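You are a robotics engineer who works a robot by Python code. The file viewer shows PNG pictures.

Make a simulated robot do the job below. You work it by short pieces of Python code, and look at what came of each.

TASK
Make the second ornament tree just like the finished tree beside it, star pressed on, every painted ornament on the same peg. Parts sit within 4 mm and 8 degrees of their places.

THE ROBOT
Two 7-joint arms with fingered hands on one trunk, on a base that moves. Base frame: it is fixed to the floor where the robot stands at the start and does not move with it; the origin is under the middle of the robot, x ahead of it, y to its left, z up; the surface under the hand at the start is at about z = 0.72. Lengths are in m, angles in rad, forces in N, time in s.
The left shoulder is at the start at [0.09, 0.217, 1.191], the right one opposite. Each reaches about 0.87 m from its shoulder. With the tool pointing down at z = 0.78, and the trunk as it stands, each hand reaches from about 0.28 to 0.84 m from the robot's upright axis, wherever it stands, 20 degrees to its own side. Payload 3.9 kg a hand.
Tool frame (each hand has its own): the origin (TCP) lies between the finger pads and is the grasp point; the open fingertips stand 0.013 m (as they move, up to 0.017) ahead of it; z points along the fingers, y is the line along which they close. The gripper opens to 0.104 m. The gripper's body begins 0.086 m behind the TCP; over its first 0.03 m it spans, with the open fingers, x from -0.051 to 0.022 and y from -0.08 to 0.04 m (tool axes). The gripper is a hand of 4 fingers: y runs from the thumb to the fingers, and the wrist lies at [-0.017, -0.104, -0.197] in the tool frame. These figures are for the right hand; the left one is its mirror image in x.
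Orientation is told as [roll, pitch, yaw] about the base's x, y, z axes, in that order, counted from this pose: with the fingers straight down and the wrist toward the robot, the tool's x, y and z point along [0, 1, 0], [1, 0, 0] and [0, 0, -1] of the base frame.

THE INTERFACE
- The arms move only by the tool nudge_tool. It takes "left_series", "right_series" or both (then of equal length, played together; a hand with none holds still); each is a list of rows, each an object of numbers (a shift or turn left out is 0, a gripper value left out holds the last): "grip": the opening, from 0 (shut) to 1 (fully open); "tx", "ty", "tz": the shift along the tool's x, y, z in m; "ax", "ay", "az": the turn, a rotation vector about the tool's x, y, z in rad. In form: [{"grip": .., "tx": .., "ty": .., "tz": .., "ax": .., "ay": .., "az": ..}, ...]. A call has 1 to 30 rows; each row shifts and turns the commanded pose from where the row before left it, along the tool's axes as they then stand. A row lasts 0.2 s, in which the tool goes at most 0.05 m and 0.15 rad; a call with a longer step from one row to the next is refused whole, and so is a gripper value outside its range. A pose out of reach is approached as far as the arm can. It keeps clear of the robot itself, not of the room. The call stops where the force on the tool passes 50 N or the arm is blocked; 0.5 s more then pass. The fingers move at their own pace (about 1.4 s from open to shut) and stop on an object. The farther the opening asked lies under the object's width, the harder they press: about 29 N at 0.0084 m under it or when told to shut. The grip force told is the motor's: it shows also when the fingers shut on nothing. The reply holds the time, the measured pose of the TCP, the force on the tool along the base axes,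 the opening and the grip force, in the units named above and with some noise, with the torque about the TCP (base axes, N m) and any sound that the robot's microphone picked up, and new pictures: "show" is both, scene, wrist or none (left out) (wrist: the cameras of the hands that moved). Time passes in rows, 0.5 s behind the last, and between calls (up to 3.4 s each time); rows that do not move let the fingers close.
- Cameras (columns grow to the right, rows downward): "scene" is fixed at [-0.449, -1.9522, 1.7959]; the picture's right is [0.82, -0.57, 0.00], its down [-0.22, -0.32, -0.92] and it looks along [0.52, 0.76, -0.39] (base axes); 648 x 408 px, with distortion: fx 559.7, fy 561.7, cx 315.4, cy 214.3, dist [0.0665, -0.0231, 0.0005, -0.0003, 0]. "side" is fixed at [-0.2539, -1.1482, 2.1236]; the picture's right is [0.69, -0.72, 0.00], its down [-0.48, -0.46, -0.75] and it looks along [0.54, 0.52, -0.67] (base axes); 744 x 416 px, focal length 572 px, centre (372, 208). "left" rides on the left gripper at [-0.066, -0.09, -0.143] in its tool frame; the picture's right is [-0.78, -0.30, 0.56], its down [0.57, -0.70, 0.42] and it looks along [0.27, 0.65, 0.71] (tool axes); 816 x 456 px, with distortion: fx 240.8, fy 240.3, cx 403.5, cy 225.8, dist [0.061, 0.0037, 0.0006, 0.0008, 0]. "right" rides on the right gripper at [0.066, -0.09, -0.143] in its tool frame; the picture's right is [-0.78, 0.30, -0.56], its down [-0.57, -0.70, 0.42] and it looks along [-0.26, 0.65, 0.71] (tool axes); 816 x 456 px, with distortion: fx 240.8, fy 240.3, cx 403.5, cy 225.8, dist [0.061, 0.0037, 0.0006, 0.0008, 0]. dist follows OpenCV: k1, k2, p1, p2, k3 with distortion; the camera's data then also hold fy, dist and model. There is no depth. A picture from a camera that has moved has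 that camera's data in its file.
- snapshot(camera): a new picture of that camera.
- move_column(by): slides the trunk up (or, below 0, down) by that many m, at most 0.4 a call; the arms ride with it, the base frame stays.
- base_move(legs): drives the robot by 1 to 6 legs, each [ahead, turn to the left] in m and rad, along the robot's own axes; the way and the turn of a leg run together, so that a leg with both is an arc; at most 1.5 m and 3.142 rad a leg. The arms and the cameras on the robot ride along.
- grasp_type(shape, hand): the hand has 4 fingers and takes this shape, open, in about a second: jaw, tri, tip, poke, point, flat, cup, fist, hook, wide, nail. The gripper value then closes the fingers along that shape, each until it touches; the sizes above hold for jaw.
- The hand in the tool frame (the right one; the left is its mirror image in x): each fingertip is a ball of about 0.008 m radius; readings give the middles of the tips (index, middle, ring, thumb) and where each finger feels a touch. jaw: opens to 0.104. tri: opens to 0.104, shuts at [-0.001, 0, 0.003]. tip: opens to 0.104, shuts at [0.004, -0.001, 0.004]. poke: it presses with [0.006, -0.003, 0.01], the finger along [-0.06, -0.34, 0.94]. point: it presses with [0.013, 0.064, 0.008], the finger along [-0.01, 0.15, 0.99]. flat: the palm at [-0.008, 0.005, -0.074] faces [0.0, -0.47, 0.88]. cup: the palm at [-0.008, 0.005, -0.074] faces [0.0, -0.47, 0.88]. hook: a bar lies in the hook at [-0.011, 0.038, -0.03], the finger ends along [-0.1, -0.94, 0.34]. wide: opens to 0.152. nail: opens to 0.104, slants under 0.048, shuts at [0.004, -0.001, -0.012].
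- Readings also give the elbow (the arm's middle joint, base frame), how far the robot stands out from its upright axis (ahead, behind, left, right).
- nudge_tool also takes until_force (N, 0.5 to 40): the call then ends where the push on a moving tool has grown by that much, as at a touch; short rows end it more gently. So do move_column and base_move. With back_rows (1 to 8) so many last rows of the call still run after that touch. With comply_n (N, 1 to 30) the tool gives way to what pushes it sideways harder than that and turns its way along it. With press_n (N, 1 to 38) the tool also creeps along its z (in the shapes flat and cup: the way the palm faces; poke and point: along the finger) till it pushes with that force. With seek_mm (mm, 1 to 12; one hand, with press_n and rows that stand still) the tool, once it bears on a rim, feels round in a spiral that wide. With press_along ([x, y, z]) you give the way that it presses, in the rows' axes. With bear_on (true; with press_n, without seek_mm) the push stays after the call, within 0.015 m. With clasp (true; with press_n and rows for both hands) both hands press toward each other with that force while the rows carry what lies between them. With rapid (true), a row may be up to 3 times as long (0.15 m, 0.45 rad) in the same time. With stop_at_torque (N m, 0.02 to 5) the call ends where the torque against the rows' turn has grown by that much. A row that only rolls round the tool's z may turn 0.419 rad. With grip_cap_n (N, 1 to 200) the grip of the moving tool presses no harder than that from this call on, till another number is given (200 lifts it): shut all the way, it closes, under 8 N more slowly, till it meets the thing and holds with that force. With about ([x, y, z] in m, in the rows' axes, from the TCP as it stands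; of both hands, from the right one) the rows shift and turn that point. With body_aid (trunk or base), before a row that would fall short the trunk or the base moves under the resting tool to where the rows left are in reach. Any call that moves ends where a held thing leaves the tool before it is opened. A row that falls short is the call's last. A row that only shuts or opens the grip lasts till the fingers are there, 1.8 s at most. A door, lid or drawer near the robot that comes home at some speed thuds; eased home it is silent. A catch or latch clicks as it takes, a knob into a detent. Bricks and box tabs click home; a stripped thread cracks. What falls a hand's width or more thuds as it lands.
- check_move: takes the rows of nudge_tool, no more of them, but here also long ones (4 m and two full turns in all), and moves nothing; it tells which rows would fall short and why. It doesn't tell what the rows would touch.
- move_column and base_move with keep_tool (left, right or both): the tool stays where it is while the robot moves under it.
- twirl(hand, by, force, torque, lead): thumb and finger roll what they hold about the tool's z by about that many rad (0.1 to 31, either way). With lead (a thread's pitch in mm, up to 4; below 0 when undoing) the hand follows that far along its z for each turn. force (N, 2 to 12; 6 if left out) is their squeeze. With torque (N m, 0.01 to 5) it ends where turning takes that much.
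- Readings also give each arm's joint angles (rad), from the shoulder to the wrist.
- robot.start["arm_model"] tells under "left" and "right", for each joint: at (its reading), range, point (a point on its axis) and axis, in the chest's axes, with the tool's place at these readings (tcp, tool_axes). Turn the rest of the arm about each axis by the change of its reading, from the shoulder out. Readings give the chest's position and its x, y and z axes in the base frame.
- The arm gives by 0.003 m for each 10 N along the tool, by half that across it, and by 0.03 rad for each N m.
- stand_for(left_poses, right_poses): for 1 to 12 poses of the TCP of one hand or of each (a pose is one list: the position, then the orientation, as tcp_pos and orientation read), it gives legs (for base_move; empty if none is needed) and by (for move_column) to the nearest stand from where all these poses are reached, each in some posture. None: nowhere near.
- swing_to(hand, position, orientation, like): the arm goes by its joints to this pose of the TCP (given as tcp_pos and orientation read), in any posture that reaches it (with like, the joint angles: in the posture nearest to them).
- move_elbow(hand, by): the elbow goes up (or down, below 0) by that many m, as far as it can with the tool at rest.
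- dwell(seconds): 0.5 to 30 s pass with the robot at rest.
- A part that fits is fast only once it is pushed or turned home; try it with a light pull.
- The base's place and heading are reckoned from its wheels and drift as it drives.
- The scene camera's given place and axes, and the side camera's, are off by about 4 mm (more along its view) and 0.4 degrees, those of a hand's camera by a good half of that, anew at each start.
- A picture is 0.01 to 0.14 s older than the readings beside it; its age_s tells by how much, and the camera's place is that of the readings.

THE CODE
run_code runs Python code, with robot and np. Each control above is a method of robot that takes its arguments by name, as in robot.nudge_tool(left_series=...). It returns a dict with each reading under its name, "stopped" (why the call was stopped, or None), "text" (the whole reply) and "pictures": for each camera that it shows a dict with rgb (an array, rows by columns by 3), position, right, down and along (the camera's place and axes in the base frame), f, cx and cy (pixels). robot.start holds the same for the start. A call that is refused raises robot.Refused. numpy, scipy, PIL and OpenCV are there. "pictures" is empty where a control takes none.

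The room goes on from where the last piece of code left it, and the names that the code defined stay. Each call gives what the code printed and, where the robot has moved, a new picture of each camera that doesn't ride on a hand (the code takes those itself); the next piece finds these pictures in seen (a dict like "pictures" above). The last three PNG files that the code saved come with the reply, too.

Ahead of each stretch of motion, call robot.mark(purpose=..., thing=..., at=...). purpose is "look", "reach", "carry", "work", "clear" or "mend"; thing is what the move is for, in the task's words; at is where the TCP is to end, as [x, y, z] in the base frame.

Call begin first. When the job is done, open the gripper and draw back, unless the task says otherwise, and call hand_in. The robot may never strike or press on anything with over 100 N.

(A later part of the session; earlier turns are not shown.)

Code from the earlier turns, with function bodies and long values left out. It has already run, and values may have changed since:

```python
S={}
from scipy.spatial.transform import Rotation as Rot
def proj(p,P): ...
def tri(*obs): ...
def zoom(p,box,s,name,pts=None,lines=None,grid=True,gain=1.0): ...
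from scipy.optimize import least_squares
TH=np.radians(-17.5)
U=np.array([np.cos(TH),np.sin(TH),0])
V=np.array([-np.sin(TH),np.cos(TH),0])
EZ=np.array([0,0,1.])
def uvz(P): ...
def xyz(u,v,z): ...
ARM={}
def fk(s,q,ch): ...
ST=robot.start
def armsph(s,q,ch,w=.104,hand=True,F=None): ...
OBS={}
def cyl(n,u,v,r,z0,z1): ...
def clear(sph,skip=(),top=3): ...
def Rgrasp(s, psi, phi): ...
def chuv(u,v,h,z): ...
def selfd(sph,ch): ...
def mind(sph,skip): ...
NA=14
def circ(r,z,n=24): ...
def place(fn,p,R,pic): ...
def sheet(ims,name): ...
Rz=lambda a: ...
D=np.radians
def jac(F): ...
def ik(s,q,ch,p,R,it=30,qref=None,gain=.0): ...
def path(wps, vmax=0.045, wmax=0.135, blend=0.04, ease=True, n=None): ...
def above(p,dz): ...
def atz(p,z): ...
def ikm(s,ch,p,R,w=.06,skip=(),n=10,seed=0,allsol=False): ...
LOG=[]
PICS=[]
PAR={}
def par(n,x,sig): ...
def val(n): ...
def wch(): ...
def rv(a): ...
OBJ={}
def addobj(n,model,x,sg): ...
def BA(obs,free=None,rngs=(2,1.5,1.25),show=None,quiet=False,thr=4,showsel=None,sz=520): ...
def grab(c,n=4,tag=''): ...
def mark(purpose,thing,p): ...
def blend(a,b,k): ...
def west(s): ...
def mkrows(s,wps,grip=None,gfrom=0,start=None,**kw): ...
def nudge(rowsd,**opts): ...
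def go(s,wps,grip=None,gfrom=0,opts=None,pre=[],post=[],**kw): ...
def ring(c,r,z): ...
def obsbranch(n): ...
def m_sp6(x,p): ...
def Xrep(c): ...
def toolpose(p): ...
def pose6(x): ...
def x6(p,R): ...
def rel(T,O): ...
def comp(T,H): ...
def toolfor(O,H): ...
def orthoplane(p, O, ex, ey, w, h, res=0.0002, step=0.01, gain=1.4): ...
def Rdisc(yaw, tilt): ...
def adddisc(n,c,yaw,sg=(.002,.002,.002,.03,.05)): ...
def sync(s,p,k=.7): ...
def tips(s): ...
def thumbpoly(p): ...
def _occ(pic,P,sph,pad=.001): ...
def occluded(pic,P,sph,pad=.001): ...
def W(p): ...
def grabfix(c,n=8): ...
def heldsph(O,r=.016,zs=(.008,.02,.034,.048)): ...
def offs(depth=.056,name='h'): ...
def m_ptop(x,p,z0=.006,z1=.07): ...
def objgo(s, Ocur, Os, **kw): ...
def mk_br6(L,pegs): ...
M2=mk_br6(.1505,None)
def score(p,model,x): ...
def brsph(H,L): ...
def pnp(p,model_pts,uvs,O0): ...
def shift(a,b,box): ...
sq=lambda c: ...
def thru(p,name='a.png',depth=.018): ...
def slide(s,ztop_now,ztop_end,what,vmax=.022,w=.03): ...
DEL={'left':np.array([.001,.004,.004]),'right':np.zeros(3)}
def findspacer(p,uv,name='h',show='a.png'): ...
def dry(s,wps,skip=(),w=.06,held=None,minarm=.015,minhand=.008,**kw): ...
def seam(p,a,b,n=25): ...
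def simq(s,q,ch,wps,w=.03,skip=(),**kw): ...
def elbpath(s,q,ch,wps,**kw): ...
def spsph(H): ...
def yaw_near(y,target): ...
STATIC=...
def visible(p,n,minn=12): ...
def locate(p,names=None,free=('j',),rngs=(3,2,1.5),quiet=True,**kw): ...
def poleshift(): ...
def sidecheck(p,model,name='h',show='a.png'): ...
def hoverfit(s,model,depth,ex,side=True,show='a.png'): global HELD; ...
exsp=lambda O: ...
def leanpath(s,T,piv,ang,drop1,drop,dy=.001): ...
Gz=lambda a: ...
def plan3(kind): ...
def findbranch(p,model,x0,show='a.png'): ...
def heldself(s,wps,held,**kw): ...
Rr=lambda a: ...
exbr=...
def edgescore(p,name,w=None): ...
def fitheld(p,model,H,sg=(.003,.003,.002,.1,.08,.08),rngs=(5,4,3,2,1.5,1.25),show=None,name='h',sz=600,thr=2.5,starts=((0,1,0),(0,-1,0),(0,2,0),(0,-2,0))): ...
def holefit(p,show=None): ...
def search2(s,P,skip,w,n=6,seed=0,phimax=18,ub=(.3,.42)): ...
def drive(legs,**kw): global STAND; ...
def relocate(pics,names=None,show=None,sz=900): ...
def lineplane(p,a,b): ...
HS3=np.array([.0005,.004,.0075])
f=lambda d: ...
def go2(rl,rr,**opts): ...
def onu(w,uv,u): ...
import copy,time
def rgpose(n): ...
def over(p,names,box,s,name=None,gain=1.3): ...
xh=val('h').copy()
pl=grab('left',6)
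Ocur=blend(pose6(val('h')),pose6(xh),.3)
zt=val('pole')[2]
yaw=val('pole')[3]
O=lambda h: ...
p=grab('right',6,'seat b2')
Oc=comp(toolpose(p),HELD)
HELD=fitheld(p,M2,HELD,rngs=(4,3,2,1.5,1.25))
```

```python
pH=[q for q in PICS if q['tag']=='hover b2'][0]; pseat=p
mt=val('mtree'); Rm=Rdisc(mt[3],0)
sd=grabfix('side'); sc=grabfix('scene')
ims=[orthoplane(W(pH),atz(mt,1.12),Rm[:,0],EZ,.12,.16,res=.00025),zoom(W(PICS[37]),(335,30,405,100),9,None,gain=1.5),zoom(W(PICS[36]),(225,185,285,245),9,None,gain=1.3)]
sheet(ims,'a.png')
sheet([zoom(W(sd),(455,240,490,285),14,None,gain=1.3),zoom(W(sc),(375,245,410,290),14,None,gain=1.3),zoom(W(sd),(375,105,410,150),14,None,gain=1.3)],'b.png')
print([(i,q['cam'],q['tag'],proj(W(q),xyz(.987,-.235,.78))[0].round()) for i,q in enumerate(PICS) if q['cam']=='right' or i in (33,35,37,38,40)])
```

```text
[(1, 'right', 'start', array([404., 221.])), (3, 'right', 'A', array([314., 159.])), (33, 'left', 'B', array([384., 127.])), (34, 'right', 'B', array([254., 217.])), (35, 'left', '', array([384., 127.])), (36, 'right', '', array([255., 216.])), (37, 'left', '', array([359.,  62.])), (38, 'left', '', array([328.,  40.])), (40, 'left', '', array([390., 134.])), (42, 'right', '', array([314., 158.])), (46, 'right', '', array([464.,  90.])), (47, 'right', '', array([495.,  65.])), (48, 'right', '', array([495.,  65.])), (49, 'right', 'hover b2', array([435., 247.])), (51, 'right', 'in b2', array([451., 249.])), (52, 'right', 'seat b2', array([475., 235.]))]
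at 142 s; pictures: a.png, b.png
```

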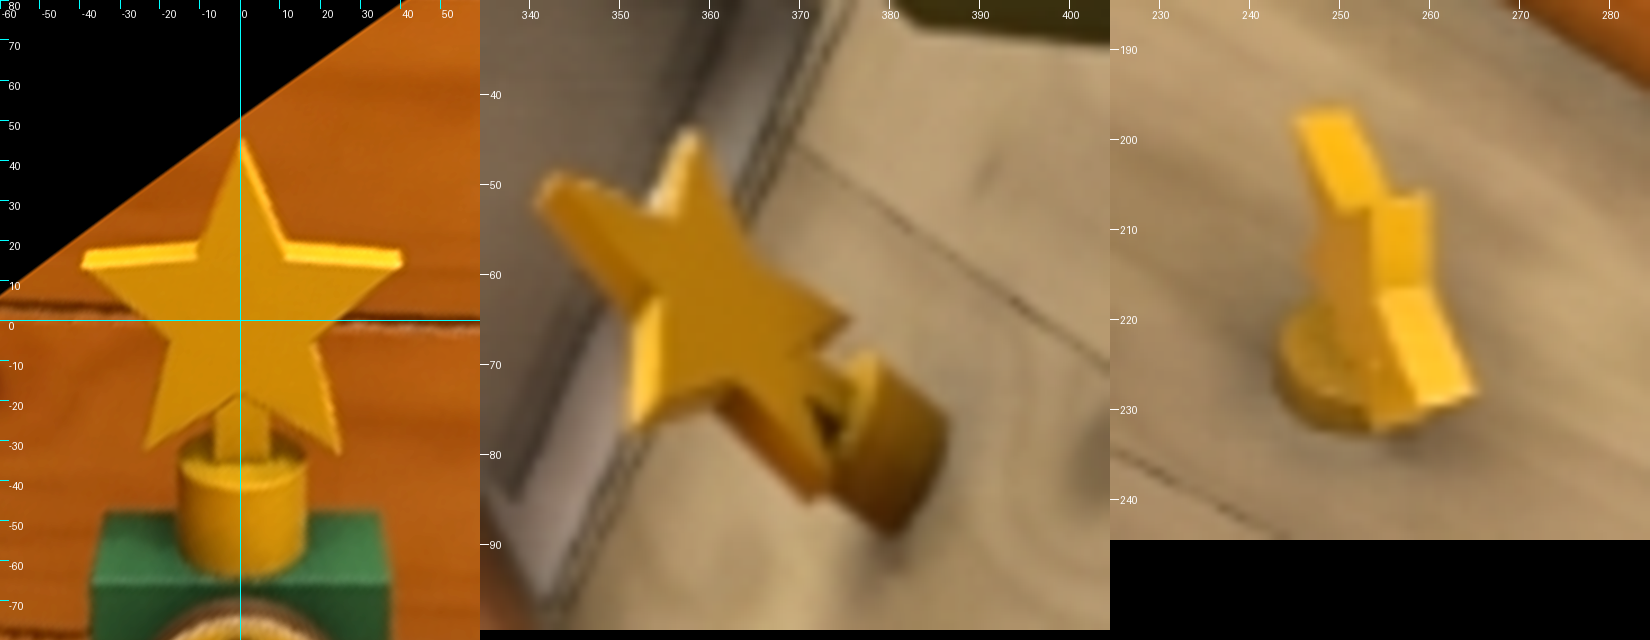

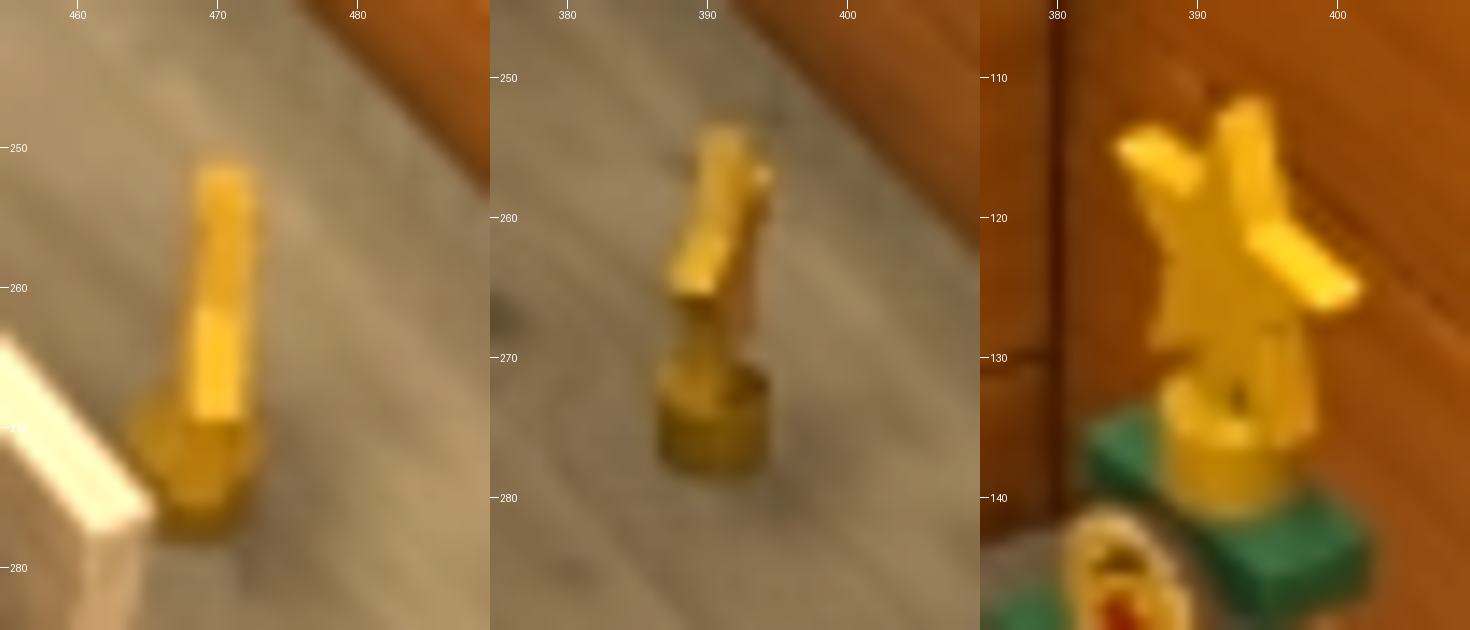

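```python
par('sdim',[.0415,.018,.0125,.062,.016,.024],[.001,.001,.001,.002,.0005,.002])
def starpoly(d): a=np.arange(10)*np.pi/5; r=np.where(np.arange(10)%2==0,d[0],d[1]); return np.c_[r*np.sin(a),d[3]+r*np.cos(a)]
def instar(P,d):
    a=np.arctan2(P[:,1],P[:,2]-d[3]); r=np.hypot(P[:,1],P[:,2]-d[3]); a=np.abs((a+np.pi/5)%(2*np.pi/5)-np.pi/5)
    A=np.array([d[0],0]); B=d[1]*np.array([np.cos(np.pi/5),np.sin(np.pi/5)]); n=np.array([B[1]-A[1],A[0]-B[0]]); n/=np.linalg.norm(n)
    return (((np.c_[r*np.cos(a),r*np.sin(a)]-A)@n<-.0003)&(np.abs(P[:,0])<d[2]/2-.0003))|((np.hypot(P[:,0],P[:,1])<d[4]-.0003)&(P[:,2]>.0003)&(P[:,2]<d[5]-.0003))|((np.abs(P[:,0])<.006)&(np.abs(P[:,1])<.0065)&(P[:,2]>d[5])&(P[:,2]<d[3]))
def staredges(c):
    d=val('sdim'); Q=starpoly(d); E=[]
    for i in range(10):
        a,b=Q[i],Q[(i+1)%10]; t=(b-a)/np.linalg.norm(b-a)
        for sx in (1,-1):
            for f in (.2,.4,.6,.8): q=a+(b-a)*f; E.append([sx*d[2]/2,*q,0,*t])
        if i%2==0:
            for f in (-.25,0,.25): E.append([f*d[2],*a,1,0,0])
    E=np.vstack([E,circ(d[4],0,24),circ(d[4],d[5],24)])
    h=np.arctan2(c[1],c[0]); da=np.arccos(min(d[4]/np.hypot(c[0],c[1]),1))
    E=np.vstack([E]+[[d[4]*np.cos(h+sg*da),d[4]*np.sin(h+sg*da),z,0,0,1] for sg in (1,-1) for z in np.linspace(.003,d[5]-.003,6)])
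    v=c-E[:,:3]; v/=np.linalg.norm(v,axis=1)[:,None]; ts=np.r_[np.arange(.0012,.012,.0012),np.arange(.012,.11,.003)]
    occ=instar((E[:,None,:3]+v[:,None]*ts[None,:,None]).reshape(-1,3),d).reshape(len(E),-1).any(1)
    return np.c_[E,~occ]
def m_star(x,p): return place(staredges,*pose6(x),p)
def addstar(n,x,sg): par(n,x,sg); OBJ[n]=([n,'sdim'],lambda p,n=n:m_star(val(n),p))
addstar('mstar',[mt[0],mt[1],1.0625,mt[3],0,0],[.002,.002,.002,.05,.01,.01])
X,res=tri((W(PICS[37]),(380.5,81.5)),(W(PICS[36]),(251.5,225.5)),(W(sd),(468,274))); print(uvz(X),res)
addstar('star',[X[0],X[1],.7165,D(47-90),0,0],[.003,.003,.001,.1,.002,.002])
Ls=[(PICS[37],'star'),(PICS[36],'star'),(sd,'star'),(sc,'star')]
sheet([over(PICS[37],['star'],(335,30,405,100),7),over(PICS[36],['star'],(225,185,285,245),8),over(sd,['star'],(455,240,490,285),11),over(pH,['mstar'],(345,0,430,105),5)],'a.png')
```

```text
[ 0.991  -0.2331  0.7214] [array([0.3, 0.2]), array([0.6, 0.6]), array([-0.1, -0.6])]
at 142 s; pictures: a.png
```

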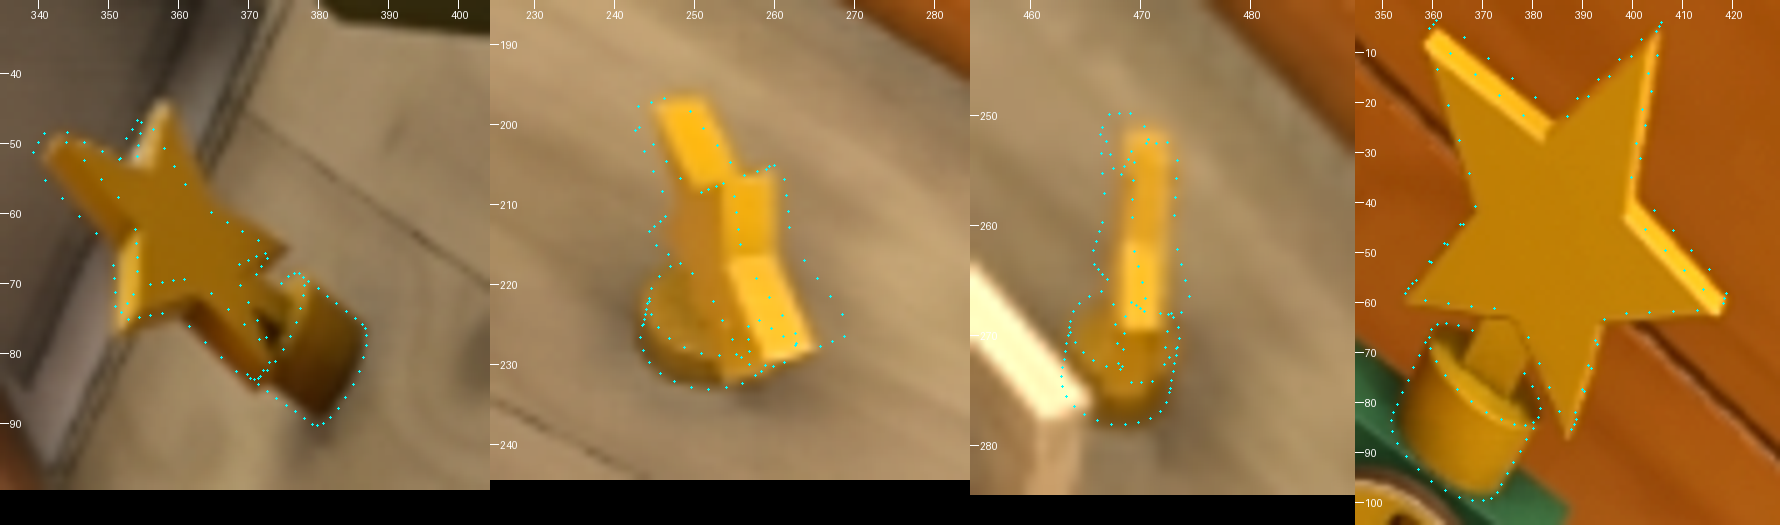

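```python
par('sdim',[.041,.018,.011,.060,.0155,.023],[.001,.001,.0015,.002,.001,.002])
addstar('star',[X[0],X[1],.7165,D(47-90-9),0,0],[.003,.003,.001,.1,.002,.002])
Ls=[(PICS[37],'star'),(PICS[36],'star'),(sd,'star'),(sc,'star'),(pH,'mstar'),(sd,'mstar')]
BA(Ls,free=['star','mstar','sdim'],rngs=(2,1.5,1.5,1.25),thr=3)
sheet([over(PICS[37],['star'],(335,30,405,100),7),over(PICS[36],['star'],(225,185,285,245),8),over(sd,['star'],(455,240,490,285),11),over(pH,['mstar'],(345,0,430,105),5)],'a.png')
print(uvz(val('star')[:3]),np.degrees(val('star')[3]-TH),uvz(val('mstar')[:3]),np.degrees(val('mstar')[3]-mt[3]))
```

```text
star [ 0.8744 -0.5198  0.7171 -0.9568 -0.0017 -0.0007] sd [0.0001 0.0001 0.0002 0.0048 0.0017 0.0016]
sdim [0.0415 0.0176 0.012  0.0583 0.0159 0.021 ] sd [0.0001 0.0001 0.0002 0.0002 0.0001 0.0002]
mstar [ 0.8991 -0.1542  1.0651 -0.2086 -0.0013 -0.0064] sd [0.0003 0.0001 0.0002 0.0088 0.0023 0.0051]
j48:star:112:0.28 j47:star:90:0.33 j65:star:91:0.42 j66:star:107:0.41 j61:mstar:120:0.25 j65:mstar:103:0.23
[ 0.9903 -0.2328  0.7171] -37.31925697769441 [0.9038 0.1233 1.0651] -0.11608953039371193
at 142 s; pictures: a.png
```

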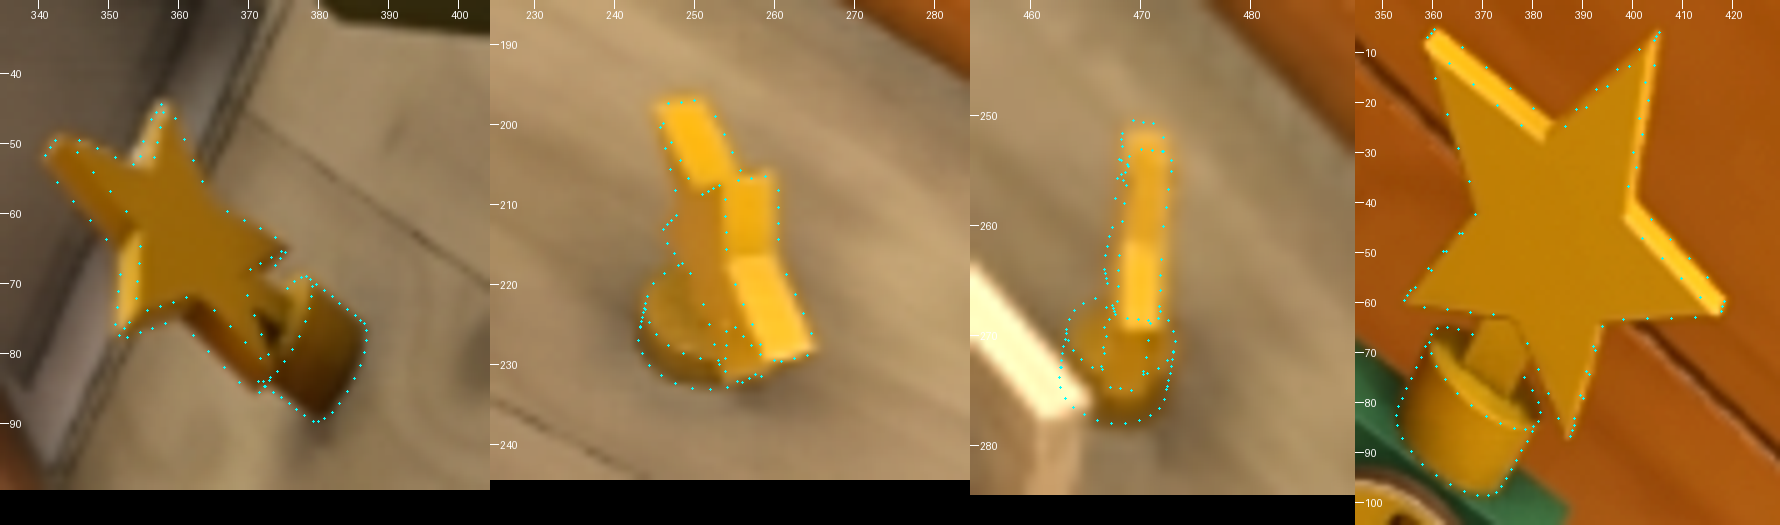

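```python
cyl('stack',.66,.072,.017,.767,.988)
OBS['t2']=('b',np.array([.6495,.072,.979]),np.array([.0275,.0755,.0095]),OBS['t3'][3])
xs=val('star').copy(); Cst=xs[:3]+EZ*.058; Nst=Rz(xs[3])[:,0]
OBS['star']=('b',np.r_[uvz(xs[:3])[:2],.767],np.array([.016,.04,.051]),xs[3]-TH)
print(ARM['right']['rng'])
def search3(s,sg,n=8,seed=0,ub=(.3,.42),zb=(1.05,1.45),top=3,wroll=8,phimax=60):
    rg=np.random.default_rng(seed); m=ARM[s]; out=[]; c0=uvz(wch()[0]); h=D(-2); w=.04; skip=('star',)
    lo=np.r_[m['rng'][:,0]+.2,ub[0],zb[0]]; hi=np.r_[m['rng'][:,1]-.2,ub[1],zb[1]]; lo[3]=.4
    chf=lambda x:chuv(x[7],c0[1]+(x[7]-c0[0])*np.tan(h),h,x[8])
    def S_(x):
        ch=chf(x); F=fk(s,x[:7],ch); sph=armsph(s,x[:7],ch,w,F=F); return ch,F,sph
    def f(x):
        ch,F,sph=S_(x); d=mind(sph,skip); tg=np.r_[np.full(NA,.05),np.full(len(d)-NA,.03)]
        return np.r_[(F[0]-Cst)*300,(F[1][:,1]-sg*Nst)*wroll,np.maximum(tg-d,0)*60,np.maximum(.02-selfd(sph,ch),0)*60,(x[8]-1.2)*.5,max(F[1][2,2]+np.cos(D(phimax)),0)*40]
    for i in range(n):
        x0=np.r_[np.array([.9,.8,-.5,1.2,0,0,0])+rg.normal(0,1,7)*[.4,.3,.5,.3,1.3,.8,1.3],ub[1]-.02,np.mean(zb)]; x0=np.clip(x0,lo+.01,hi-.01)
        o=least_squares(f,x0,bounds=(lo,hi),max_nfev=40); out.append((o.cost,o.x))
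    out.sort(key=lambda a:a[0])
    for c,x in out[:top]:
        ch,F,sph=S_(x); R=F[1]; xi=-uvz(R[:,0]) if s=='left' else uvz(R[:,0])
        print(s,sg,round(c,2),'q',x[:7].round(2),'u,z',x[7:].round(3),'psi',np.degrees(np.arctan2(xi[1],xi[0])).round(0),'phi',np.degrees(np.arcsin(xi[2])).round(0),'roll',np.degrees(np.arcsin(R[2,1])).round(0),'elb',uvz(F[2][3]).round(2),clear(sph[:NA],skip,2),clear(sph[NA:],skip,2))
    return out
t0=time.time()
o1=search3('right',1); o2=search3('right',-1); print(time.time()-t0)
```

```text
[[-1.1519  2.9671]
 [-0.4014  2.5656]
 [-2.5656  2.5656]
 [ 0.0349  2.5133]
 [-2.8623  2.8623]
 [-2.0071  2.0071]
 [-3.002   3.002 ]]
right 1 0.0 q [ 1.62  0.34 -2.37  1.38  1.42 -1.28  1.87] u,z [0.42  1.203] psi 53.0 phi -36.0 roll -0.0 elb [ 0.79 -0.23  1.21] [(0.049, 'rack', 8), (0.053, 'mb1', 11)] [(0.044, 'table', 7), (0.053, 'back', 2)]
right 1 0.0 q [ 1.61  0.34 -2.37  1.37  1.42 -1.28  1.87] u,z [0.42  1.206] psi 53.0 phi -36.0 roll -0.0 elb [ 0.79 -0.23  1.21] [(0.049, 'rack', 8), (0.053, 'mb1', 11)] [(0.044, 'table', 7), (0.053, 'back', 2)]
right 1 0.02 q [ 1.46  0.26 -2.37  1.19  1.39 -1.26  1.84] u,z [0.42  1.258] psi 53.0 phi -36.0 roll -1.0 elb [ 0.79 -0.22  1.21] [(0.048, 'rack', 8), (0.053, 'mb1', 11)] [(0.044, 'table', 7), (0.053, 'back', 2)]
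right -1 0.29 q [ 1.17  0.85 -1.59  1.09  2.42 -1.13 -2.56] u,z [0.42  1.223] psi -127.0 phi -24.0 roll -4.0 elb [ 0.74 -0.39  1.17] [(0.045, 'back', 13), (0.046, 'card', 12)] [(0.043, 'table', 7), (0.049, 'back', 47)]
right -1 0.29 q [ 1.09  0.78 -1.52  1.    2.35 -1.15 -2.58] u,z [0.42  1.249] psi -127.0 phi -24.0 roll -5.0 elb [ 0.74 -0.38  1.17] [(0.045, 'back', 13), (0.046, 'card', 12)] [(0.043, 'table', 7), (0.049, 'back', 47)]
right -1 0.3 q [ 1.09  0.78 -1.52  1.    2.35 -1.15 -2.58] u,z [0.42  1.249] psi -127.0 phi -24.0 roll -5.0 elb [ 0.74 -0.38  1.17] [(0.045, 'back', 13), (0.046, 'card', 12)] [(0.043, 'table', 7), (0.049, 'back', 47)]
21.607903242111206
at 142 s; pictures: none, as the robot has not moved
```

```python
for pm in (5,20): print('phimax',pm); search3('right',1,n=5,top=1,phimax=pm); search3('right',-1,n=5,top=1,phimax=pm)
Cp=atz(val('pole'),1.0636+.058+.02)
for ub in (.14,.2):
  for z in (1.17,1.3):
    for psi,phi in [(88,0),(88,-20),(88,-36),(-92,0),(-92,-24)]:
        e=ikm('right',chuv(ub,0,D(-2),z),Cp,Rgrasp('right',D(psi),D(phi)),w=.02,skip=('pole',),n=8)
        print(ub,z,psi,phi,round(e[0],2),None if e[1] is None else (e[1].round(2),round(e[2],2),e[5].round(2)))
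```

```text
phimax 5
right 1 1.28 q [ 1.46  0.51 -2.37  1.43  1.11 -0.89  2.24] u,z [0.42  1.288] psi 50.0 phi -12.0 roll -6.0 elb [ 0.78 -0.29  1.27] [(0.039, 'rack', 10), (0.056, 'rackorn', 10)] [(0.044, 'table', 7), (0.059, 'back', 2)]
right -1 2.23 q [ 1.    0.64 -1.35  0.88  2.04 -1.21 -2.32] u,z [0.413 1.278] psi -132.0 phi -14.0 roll -7.0 elb [ 0.73 -0.35  1.17] [(0.036, 'back', 12), (0.05, 'rack', 7)] [(0.041, 'back', 47), (0.043, 'table', 7)]
phimax 20
right 1 0.3 q [ 1.5   0.44 -2.37  1.4   1.23 -1.03  2.1 ] u,z [0.42  1.269] psi 52.0 phi -20.0 roll -4.0 elb [ 0.79 -0.27  1.25] [(0.043, 'rack', 9), (0.063, 'rackorn', 10)] [(0.044, 'table', 7), (0.057, 'back', 2)]
right -1 0.56 q [ 1.07  0.76 -1.49  0.98  2.28 -1.15 -2.49] u,z [0.418 1.255] psi -129.0 phi -21.0 roll -5.0 elb [ 0.73 -0.37  1.17] [(0.044, 'back', 12), (0.05, 'rack', 7)] [(0.043, 'table', 7), (0.047, 'back', 47)]
0.14 1.17 88 0 0.84 (array([ 1.7 ,  0.63, -1.13,  1.92,  1.19, -1.71,  1.59]), np.float64(0.29), array([ 0.5 , -0.28,  1.26]))
0.14 1.17 88 -20 0.72 (array([ 2.01,  0.51, -1.41,  1.73,  1.39, -1.76,  1.47]), np.float64(0.25), array([ 0.48, -0.22,  1.33]))
0.14 1.17 88 -36 0.63 (array([ 2.21,  0.34, -1.61,  1.57,  1.52, -1.79,  1.33]), np.float64(0.22), array([ 0.46, -0.16,  1.36]))
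0.14 1.17 -92 0 -9 None
0.14 1.17 -92 -24 0.46 (array([ 1.84,  0.44, -1.58,  0.79, -0.45,  1.85,  0.65]), np.float64(0.16), array([ 0.5 , -0.22,  1.27]))
0.14 1.3 88 0 0.94 (array([ 1.39,  0.55, -1.23,  1.98,  0.84, -1.68,  1.64]), np.float64(0.33), array([ 0.5 , -0.29,  1.29]))
0.14 1.3 88 -20 0.78 (array([ 1.74,  0.42, -1.49,  1.8 ,  1.11, -1.73,  1.6 ]), np.float64(0.27), array([ 0.51, -0.22,  1.37]))
0.14 1.3 88 -36 0.67 (array([ 1.94,  0.25, -1.66,  1.62,  1.29, -1.77,  1.5 ]), np.float64(0.23), array([ 0.49, -0.15,  1.41]))
0.14 1.3 -92 0 0.41 (array([ 1.94,  0.09, -2.33,  0.59, -0.08,  1.86,  0.56]), np.float64(0.14), array([ 0.49, -0.13,  1.38]))
0.14 1.3 -92 -24 0.95 (array([ 1.61,  0.43, -1.55,  0.89, -0.63,  1.68,  0.58]), np.float64(0.33), array([ 0.51, -0.23,  1.34]))
0.2 1.17 88 0 0.84 (array([ 1.8 ,  0.7 , -1.17,  2.11,  1.31, -1.71,  1.76]), np.float64(0.3), array([ 0.55, -0.29,  1.29]))
0.2 1.17 88 -20 0.73 (array([ 2.12,  0.56, -1.43,  1.92,  1.53, -1.75,  1.62]), np.float64(0.26), array([ 0.52, -0.22,  1.36]))
0.2 1.17 88 -36 0.7 (array([ 2.35,  0.38, -1.63,  1.76,  1.69, -1.76,  1.47]), np.float64(0.25), array([ 0.49, -0.16,  1.4 ]))
0.2 1.17 -92 0 0.3 (array([ 2.12,  0.36, -1.94,  0.92, -0.27,  1.9 ,  0.83]), np.float64(0.11), array([ 0.54, -0.17,  1.33]))
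0.2 1.17 -92 -24 0.86 (array([ 1.75,  0.61, -1.4 ,  1.17, -0.56,  1.71,  0.84]), np.float64(0.3), array([ 0.56, -0.27,  1.27]))
0.2 1.3 88 0 0.85 (array([ 1.48,  0.6 , -1.31,  2.18,  0.93, -1.71,  1.83]), np.float64(0.3), array([ 0.56, -0.29,  1.32]))
0.2 1.3 88 -20 0.76 (array([ 1.85,  0.45, -1.53,  1.99,  1.24, -1.74,  1.78]), np.float64(0.27), array([ 0.56, -0.22,  1.41]))
0.2 1.3 88 -36 0.71 (array([ 2.07,  0.26, -1.69,  1.81,  1.45, -1.76,  1.67]), np.float64(0.25), array([ 0.54, -0.15,  1.45]))
0.2 1.3 -92 0 0.73 (array([ 1.78,  0.34, -1.7 ,  0.99, -0.64,  1.75,  0.91]), np.float64(0.25), array([ 0.57, -0.2 ,  1.37]))
0.2 1.3 -92 -24 1.37 (array([ 1.58,  0.59, -1.5 ,  1.25, -0.67,  1.53,  0.73]), np.float64(0.48), array([ 0.57, -0.28,  1.34]))
at 142 s; pictures: none, as the robot has not moved
```

```python
P4=atz(val('sp4'),.752); print(uvz(P4))
search2('left',P4,('sp4',),.046,n=4,phimax=22)
def simpath(s,q,ch,wps,w,skip=(),held=None,every=0,**kw):
    poses=path(wps,**kw); out=[]; m=ARM[s]
    for i,(p,R) in enumerate(poses):
        q,err,F=ik(s,q,ch,p,R); sph=armsph(s,q,ch,w,F=F); sph[NA:-4,:3]+=R@DEL[s]
        mg=np.minimum(q-m['rng'][:,0],m['rng'][:,1]-q)
        out.append((clear(sph[:NA],skip,1)[0],clear(sph[NA:],tuple(skip)+('table',),1)[0],(round(float(mg.min()),2),int(mg.argmin())+1),err,clear(np.c_[held[:,:3]@R.T+p,held[:,3]],tuple(skip)+('table',),1)[0] if held is not None else (9,)))
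        if every and i%every==0: print('   ',i,uvz(p).round(3),q.round(2),uvz(F[2][3]).round(2),out[-1][:3])
    print(s,'n',len(poses),'arm',min(o[0] for o in out),'hand',min(o[1] for o in out),'held',min(o[4] for o in out),'jm',min(o[2] for o in out),'err',round(max(o[3] for o in out),3),'q',q.round(2),'elb',uvz(F[2][3]).round(2))
    return q
def moved(ch,du,dz): return (ch[0]+ch[1][:,0]*du+EZ*dz,ch[1])
GS=Rgrasp('right',xs[3]-TH+np.pi/2,D(-32)); ch=wch(); Tr=west('right')
for dz in (.04,.08):
    chC=moved(ch,.28,dz)
    rideR=(Cst-ch[1][:,0]*.28+EZ*(.30-dz),GS)
    wr=[Tr,(Tr[0]+EZ*.03-V*.02,Tr[1]),(Tr[0]+EZ*.05-V*.09+U*.01,Tr[1]),rideR]
    q=simpath('right',np.array(ST['right_joint angles']),ch,wr,.05,vmax=.04,blend=.03)
    q=simpath('right',q,chC,[(above(Cst,.3),GS),(Cst,GS)],.04,skip=('star',),every=2)
```

```text
[1.067  0.1273 0.752 ]
left 0.56 q [ 1.25  0.84 -1.73  1.17  2.66 -0.58 -1.99] u,z [0.42  1.199] psi 171.0 phi -22.0 roll 2.0 elb [0.77 0.34 1.17] [(0.036, 'mb2', 9), (0.039, 'back', 13)] [(0.013, 'back', 31), (0.027, 'table', 7)]
left 0.56 q [ 1.25  0.84 -1.73  1.17  2.66 -0.58 -1.99] u,z [0.42  1.199] psi 171.0 phi -22.0 roll 2.0 elb [0.77 0.34 1.17] [(0.036, 'mb2', 9), (0.039, 'back', 13)] [(0.013, 'back', 31), (0.027, 'table', 7)]
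right n 11 arm (0.128, 'pole', 12) hand (-0.0, 't2', 44) held (9,) jm (0.25, 4) err 0.0 q [ 1.97  0.89 -1.94  1.83  1.42 -1.71  1.63] elb [ 0.46 -0.33  1.33]
    0 [ 0.99  -0.233  1.053] [ 1.94  0.87 -1.96  1.83  1.4  -1.68  1.66] [ 0.74 -0.34  1.36] ((0.085, 'back', 12), (0.052, 'back', 2), (0.33, 6))
    2 [ 0.99  -0.233  0.974] [ 1.81  0.79 -2.02  1.79  1.32 -1.59  1.76] [ 0.76 -0.33  1.32] ((0.085, 'back', 12), (0.052, 'back', 2), (0.41, 6))
    4 [ 0.99  -0.233  0.894] [ 1.68  0.68 -2.07  1.69  1.24 -1.51  1.83] [ 0.78 -0.31  1.28] ((0.075, 'rack', 11), (0.052, 'back', 2), (0.49, 3))
    6 [ 0.99  -0.233  0.815] [ 1.53  0.56 -2.12  1.52  1.18 -1.43  1.88] [ 0.78 -0.29  1.22] ((0.048, 'rack', 9), (0.052, 'back', 2), (0.44, 3))
    8 [ 0.99  -0.233  0.775] [ 1.45  0.48 -2.15  1.41  1.15 -1.39  1.89] [ 0.78 -0.28  1.19] ((0.038, 'rack', 8), (0.052, 'back', 2), (0.42, 3))
right n 9 arm (0.038, 'rack', 8) hand (0.052, 'back', 2) held (9,) jm (0.33, 6) err 0.0 q [ 1.45  0.48 -2.15  1.41  1.15 -1.39  1.89] elb [ 0.78 -0.28  1.19]
right n 11 arm (0.116, 'pole', 11) hand (-0.0, 't2', 44) held (9,) jm (0.25, 4) err 0.0 q [ 1.85  0.88 -1.9   1.82  1.34 -1.71  1.67] elb [ 0.47 -0.34  1.3 ]
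    0 [ 0.99  -0.233  1.053] [ 1.82  0.85 -1.92  1.82  1.32 -1.68  1.7 ] [ 0.75 -0.34  1.37] ((0.085, 'back', 12), (0.052, 'back', 2), (0.33, 6))
    2 [ 0.99  -0.233  0.974] [ 1.7   0.76 -1.99  1.74  1.24 -1.6   1.78] [ 0.77 -0.33  1.33] ((0.084, 'back', 12), (0.052, 'back', 2), (0.41, 6))
    4 [ 0.99  -0.233  0.894] [ 1.56  0.64 -2.04  1.61  1.16 -1.51  1.84] [ 0.78 -0.31  1.28] ((0.075, 'rack', 11), (0.052, 'back', 2), (0.5, 6))
    6 [ 0.99  -0.233  0.815] [ 1.42  0.5  -2.09  1.4   1.11 -1.42  1.87] [ 0.78 -0.29  1.22] ((0.048, 'rack', 9), (0.052, 'back', 2), (0.47, 3))
    8 [ 0.99  -0.233  0.775] [ 1.33  0.42 -2.12  1.26  1.09 -1.37  1.86] [ 0.78 -0.27  1.19] ((0.036, 'rack', 8), (0.052, 'back', 2), (0.45, 3))
right n 9 arm (0.036, 'rack', 8) hand (0.052, 'back', 2) held (9,) jm (0.33, 6) err 0.0 q [ 1.33  0.42 -2.12  1.26  1.09 -1.37  1.86] elb [ 0.78 -0.27  1.19]
at 142 s; pictures: none, as the robot has not moved
```

```python
for dz,psi,phi in [(0,172,-21),(.03,172,-21),(.03,176,-17),(.06,172,-21)]:
    chC=moved(ch,.282,dz); G4=Rgrasp('left',D(psi),D(phi)); g4=P4-G4@HS3
    q=np.array(ST['left_joint angles']); F=fk('left',q,chC); print('dz',dz,psi,phi,uvz(F[0]),uvz(chC[0]))
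    q=simpath('left',q,chC,[(F[0],F[1]),(xyz(1.05,.26,.93),G4),(above(g4,.085)+V*.03,G4),(above(g4,.06),G4),(g4,G4)],.046,skip=('sp4',),vmax=.03,blend=.03,every=3 if dz==.03 and psi==172 else 0)
chC=moved(ch,.282,0); rideR=(Cst-ch[1][:,0]*.282+EZ*.30,GS)
wr=[Tr,(Tr[0]+EZ*.03-V*.02,Tr[1]),(Tr[0]+EZ*.05-V*.09+U*.01,Tr[1]),rideR]
q=simpath('right',np.array(ST['right_joint angles']),ch,wr,.05,vmax=.04,blend=.03)
q=simpath('right',q,chC,[(above(Cst,.3),GS),(Cst,GS)],.04,skip=('star',))
```

```text
dz 0 172 -21 [1.0057 0.3146 1.0005] [ 0.4208 -0.0093  1.1747]
left n 13 arm (0.013, 'mb2', 10) hand (0.011, 'back', 31) held (9,) jm (0.67, 5) err 0.0 q [ 0.84  0.87 -1.04  1.38  1.78 -0.79 -1.46] elb [0.72 0.38 1.07]
dz 0.03 172 -21 [1.0057 0.3146 1.0305] [ 0.4208 -0.0093  1.2047]
    0 [1.011 0.308 1.018] [ 0.84  1.51 -0.75  1.67  2.19 -1.17 -1.46] [0.63 0.47 1.23] ((0.034, 'lwall', 5), (0.062, 'back', 31), (0.67, 5))
    3 [1.042 0.27  0.949] [ 0.83  1.32 -0.82  1.59  2.07 -1.07 -1.52] [0.66 0.46 1.19] ((0.052, 'lwall', 5), (0.033, 'back', 31), (0.8, 5))
    6 [1.057 0.214 0.89 ] [ 0.84  1.15 -0.91  1.55  1.94 -0.95 -1.49] [0.69 0.43 1.15] ((0.039, 'back', 12), (0.019, 'back', 31), (0.92, 5))
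    9 [1.064 0.151 0.834] [ 0.86  0.98 -1.01  1.48  1.81 -0.84 -1.42] [0.71 0.4  1.12] ((0.031, 'back', 12), (0.011, 'back', 31), (1.04, 4))
    12 [1.064 0.132 0.767] [ 0.82  0.83 -1.05  1.32  1.78 -0.78 -1.51] [0.72 0.37 1.09] ((0.014, 'mb2', 10), (0.011, 'back', 31), (1.08, 5))
left n 14 arm (0.014, 'mb2', 10) hand (0.011, 'back', 31) held (9,) jm (0.67, 5) err 0.0 q [ 0.82  0.81 -1.05  1.29  1.79 -0.77 -1.53] elb [0.72 0.37 1.08]
dz 0.03 176 -17 [1.0057 0.3146 1.0305] [ 0.4208 -0.0093  1.2047]
left n 14 arm (0.015, 'mb2', 9) hand (0.008, 'back', 31) held (9,) jm (0.67, 5) err 0.0 q [ 0.84  0.8  -1.07  1.27  1.77 -0.79 -1.42] elb [0.73 0.36 1.09]
dz 0.06 172 -21 [1.0057 0.3146 1.0605] [ 0.4208 -0.0093  1.2347]
left n 15 arm (0.015, 'mb2', 9) hand (0.011, 'back', 31) held (9,) jm (0.67, 5) err 0.0 q [ 0.8   0.74 -1.05  1.18  1.8  -0.77 -1.61] elb [0.72 0.35 1.1 ]
right n 11 arm (0.128, 'pole', 12) hand (-0.0, 't2', 44) held (9,) jm (0.25, 4) err 0.0 q [ 2.08  0.9  -1.97  1.83  1.5  -1.71  1.58] elb [ 0.44 -0.33  1.35]
right n 9 arm (0.04, 'rack', 8) hand (0.052, 'back', 2) held (9,) jm (0.33, 6) err 0.0 q [ 1.58  0.54 -2.18  1.53  1.22 -1.39  1.9 ] elb [ 0.79 -0.29  1.19]
at 142 s; pictures: none, as the robot has not moved
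```

```python
def raise_elbow(s,q,ch,by):
    F=fk(s,q,ch); p,R=F[0],F[1]; z0=F[2][3][2]
    for _ in range(400):
        F=fk(s,q,ch); J=jac(F); n=np.linalg.svd(J)[2][-1]; dz=fk(s,q+n*1e-4,ch)[2][3][2]-F[2][3][2]
        rem=z0+by-F[2][3][2]
        if abs(rem)<.002 or abs(dz)<1e-6: break
        q=q+n*np.sign(dz)*np.sign(rem)*.01
        F=fk(s,q,ch); e=np.r_[p-F[0],Rot.from_matrix(R@F[1].T).as_rotvec()]; q=q+np.linalg.pinv(jac(F))@e
    return q
for dz,by,psi,phi in [(0,.08,172,-21),(0,.13,172,-21),(0.03,.1,172,-21),(0,.13,172,-25)]:
    chC=moved(ch,.282,dz); G4=Rgrasp('left',D(psi),D(phi)); g4=P4-G4@HS3
    q=raise_elbow('left',np.array(ST['left_joint angles']),chC,by); F=fk('left',q,chC); print('dz',dz,'by',by,q.round(2),uvz(F[2][3]).round(2))
    q=simpath('left',q,chC,[(F[0],F[1]),(xyz(1.05,.26,.93),G4),(above(g4,.085)+V*.03,G4),(above(g4,.06),G4),(g4,G4)],.046,skip=('sp4',),vmax=.03,blend=.03)
    sph=armsph('left',q,chC,.046); print(clear(sph[:NA],('sp4',),4),clear(sph[NA:],('sp4','table'),3))
```

```text
dz 0 by 0.08 [ 1.68  1.6  -1.77  1.64  2.54 -1.03 -1.66] [0.63 0.46 1.28]
left n 13 arm (0.031, 'mb2', 10) hand (0.011, 'back', 31) held (9,) jm (0.3, 5) err 0.0 q [ 1.29  0.91 -1.72  1.3   2.49 -0.55 -1.78] elb [0.77 0.35 1.16]
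[(0.031, 'mb2', 10), (0.037, 'back', 12), (0.052, 'mo2', 9), (0.054, 'mb3', 9)] [(0.013, 'back', 31), (0.03, 'mbase', 4), (0.043, 'mb0', 48)]
dz 0 by 0.13 [ 2.13  1.45 -2.37  1.56  2.85 -0.97 -1.87] [0.65 0.42 1.33]
left n 13 arm (0.031, 'mb2', 10) hand (0.011, 'back', 31) held (9,) jm (0.2, 5) err 0.0 q [ 1.29  0.91 -1.72  1.3   2.49 -0.55 -1.78] elb [0.77 0.35 1.16]
[(0.031, 'mb2', 10), (0.037, 'back', 12), (0.052, 'mo2', 9), (0.054, 'mb3', 9)] [(0.013, 'back', 31), (0.03, 'mbase', 4), (0.043, 'mb0', 48)]
dz 0.03 by 0.1 [ 1.9   1.56 -2.04  1.61  2.65 -1.   -1.73] [0.64 0.45 1.33]
left n 14 arm (0.031, 'mb2', 9) hand (0.011, 'back', 31) held (9,) jm (0.26, 5) err 0.0 q [ 1.22  0.85 -1.68  1.21  2.49 -0.55 -1.83] elb [0.77 0.34 1.17]
[(0.031, 'mb2', 9), (0.038, 'back', 12), (0.051, 'mb3', 9), (0.052, 'mo2', 9)] [(0.013, 'back', 31), (0.03, 'mbase', 4), (0.043, 'mb0', 48)]
dz 0 by 0.13 [ 2.13  1.45 -2.37  1.56  2.85 -0.97 -1.87] [0.65 0.42 1.33]
left n 13 arm (0.02, 'mb2', 10) hand (0.012, 'back', 31) held (9,) jm (0.2, 5) err 0.0 q [ 1.28  0.94 -1.72  1.37  2.49 -0.46 -1.82] elb [0.76 0.36 1.16]
[(0.02, 'mb2', 10), (0.047, 'mo2', 9), (0.051, 'back', 12), (0.052, 'mb3', 10)] [(0.014, 'back', 31), (0.027, 'mbase', 4), (0.033, 'mb0', 48)]
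at 142 s; pictures: none, as the robot has not moved
```

```python
DU=.282; rideR=(Cst-ch[1][:,0]*DU+EZ*.295,GS)
wr=[(Tr[0]+EZ*.032-V*.012,Tr[1]),(Tr[0]+EZ*.05-V*.09+U*.01,Tr[1]),rideR]
kw=dict(vmax=.04,blend=.025)
if dry('right',wr,w=.048,minhand=-.002,**kw):
    mark('clear','two-peg branch',rideR[0]); rows,_=mkrows('right',wr,grip=.4,gfrom=5,**kw); nudge({'right':[{'grip':.46},{}]+rows})
    print(ST['stands out'] if 'stands out' in ST else [k for k in ST]); poleshift()
    pr=grab('right',6); zoom(pr,(0,0,816,456),1.5,'a.png',gain=1.3)
```

```text
right n=11 err=0.000 arm=(0.128, 'pole', 12, 0) hand=(0.002, 't2', 44, 0) held=(9,) jm=(0.25, 4, 2) q=[ 2.07  0.9  -1.97  1.83  1.49 -1.71  1.58] elb=[ 0.44 -0.33  1.35]
  vs plan mm [1.6 1.3 2.2] deg [-0.3 -0.2  0.2]
right uvz [ 0.7101 -0.221   1.0723] F [0.0, 0.3, -0.2] T [-0.03, -0.03, -0.01] w 0.0423 ff 0.1 q [ 1.71  0.95 -1.55  1.82  1.24 -1.98  1.53] elb [ 0.46 -0.36  1.27] chz 1.1734
  t 145.9 stopped: None right joints allow a turn about the tool's z of: [1.222, -2.618]
[0.645, 0.236, 0.557, 0.421]
 scene: pole shift mm -4.28
at 146 s; pictures: scene, side, a.png
```

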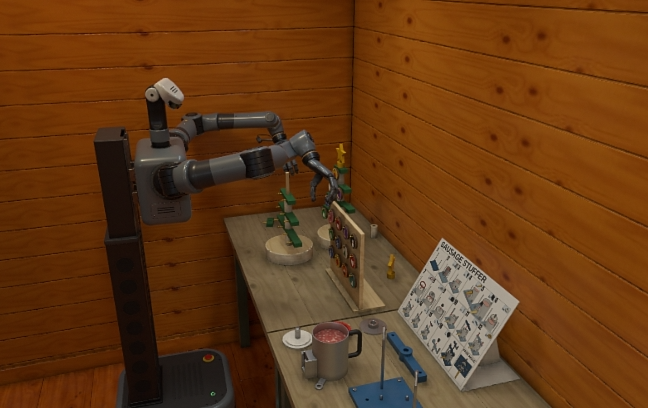

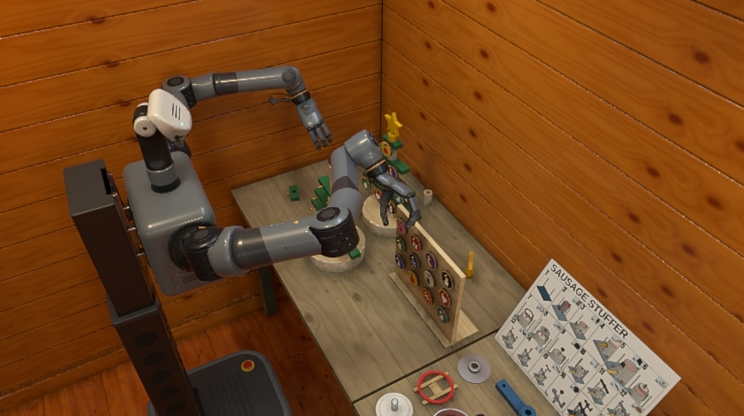

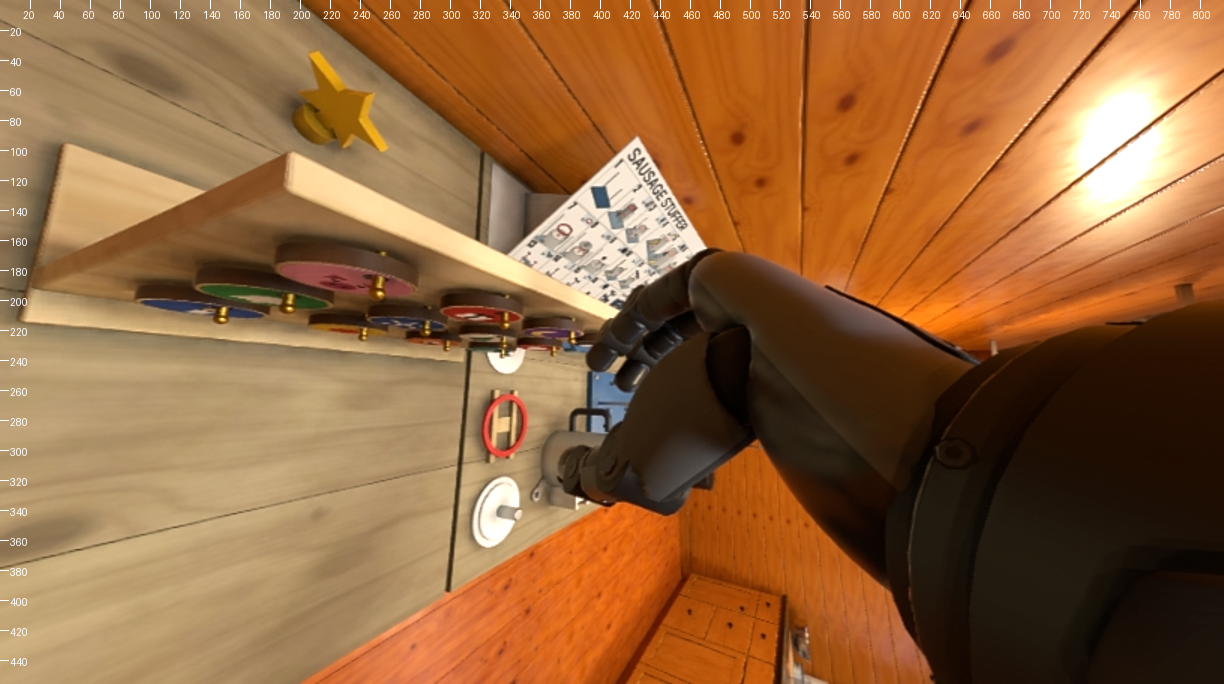

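```python
prR=pr
sd=grabfix('side'); sc=grabfix('scene')
print('base shift px side',shift(S['side']['rgb'],sd['rgb'],(305,250,330,275)),'scene',shift(S['scene']['rgb'],sc['rgb'],(262,250,318,268)))
over(sd,['ptop','polel','t4'],(295,150,375,280),7,'a.png')
def ik(s,q,ch,p,R,it=30,qref=None,gain=.0,zone=None,kz=None):
    zone=IKZ[0] if zone is None else zone; kz=IKZ[1] if kz is None else kz
    m=ARM[s]; q=q.copy(); lo,hi=m['rng'].T
    for _ in range(it):
        F=fk(s,q,ch); e=np.r_[p-F[0],Rot.from_matrix(R@F[1].T).as_rotvec()*.25]; J=jac(F); J[3:]*=.25
        mg=np.minimum(q-lo,hi-q); g=np.where(mg<zone,(zone-mg)*np.sign((lo+hi)/2-q),0)
        Ji=J.T@np.linalg.inv(J@J.T+1e-5*np.eye(6)); dq=Ji@e+(np.eye(7)-Ji@J)@(g*kz+(0 if qref is None else gain*(qref-q)))
        q=np.clip(q+dq*min(1,.3/(np.abs(dq).max()+1e-9)),lo,hi)
        if np.abs(dq).max()<2e-3: break
    F=fk(s,q,ch); err=np.linalg.norm(np.r_[p-F[0],Rot.from_matrix(R@F[1].T).as_rotvec()*.25])
    return q,err,F
q0=np.array(LOG[-2]['right_joint angles']); print(q0,np.array(ST['right_joint angles']))
for IKZ in [(.35,.15),(.35,.02),(.2,.15),(.1,.15),(.05,.3),(0,0)]:
    q=q0.copy()
    for pp,R in path([Tr]+wr,vmax=.02,blend=.025): q,e,F=ik('right',q,wch(),pp,R)
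    print(IKZ,q.round(2),round(e,4))
```

```text
base shift px side [0.2142 1.0763] scene [0.0272 0.6224]
[ 1.269  0.737 -1.258  2.142  0.747 -1.578  1.655] [ 1.709  0.948 -1.546  1.82   1.241 -1.979  1.527]
(0.35, 0.15) [ 2.07  0.91 -1.97  1.83  1.5  -1.71  1.58] 0.0
(0.35, 0.02) [ 1.66  0.95 -1.49  1.82  1.21 -2.01  1.52] 0.0002
(0.2, 0.15) [ 1.87  0.95 -1.74  1.83  1.36 -1.86  1.56] 0.0
(0.1, 0.15) [ 1.73  0.96 -1.57  1.83  1.26 -1.96  1.53] 0.0
(0.05, 0.3) [ 1.7   0.96 -1.53  1.83  1.24 -1.98  1.53] 0.0
(0, 0) [ 1.66  0.95 -1.49  1.82  1.21 -2.01  1.52] 0.0006
at 146 s; pictures: a.png
```

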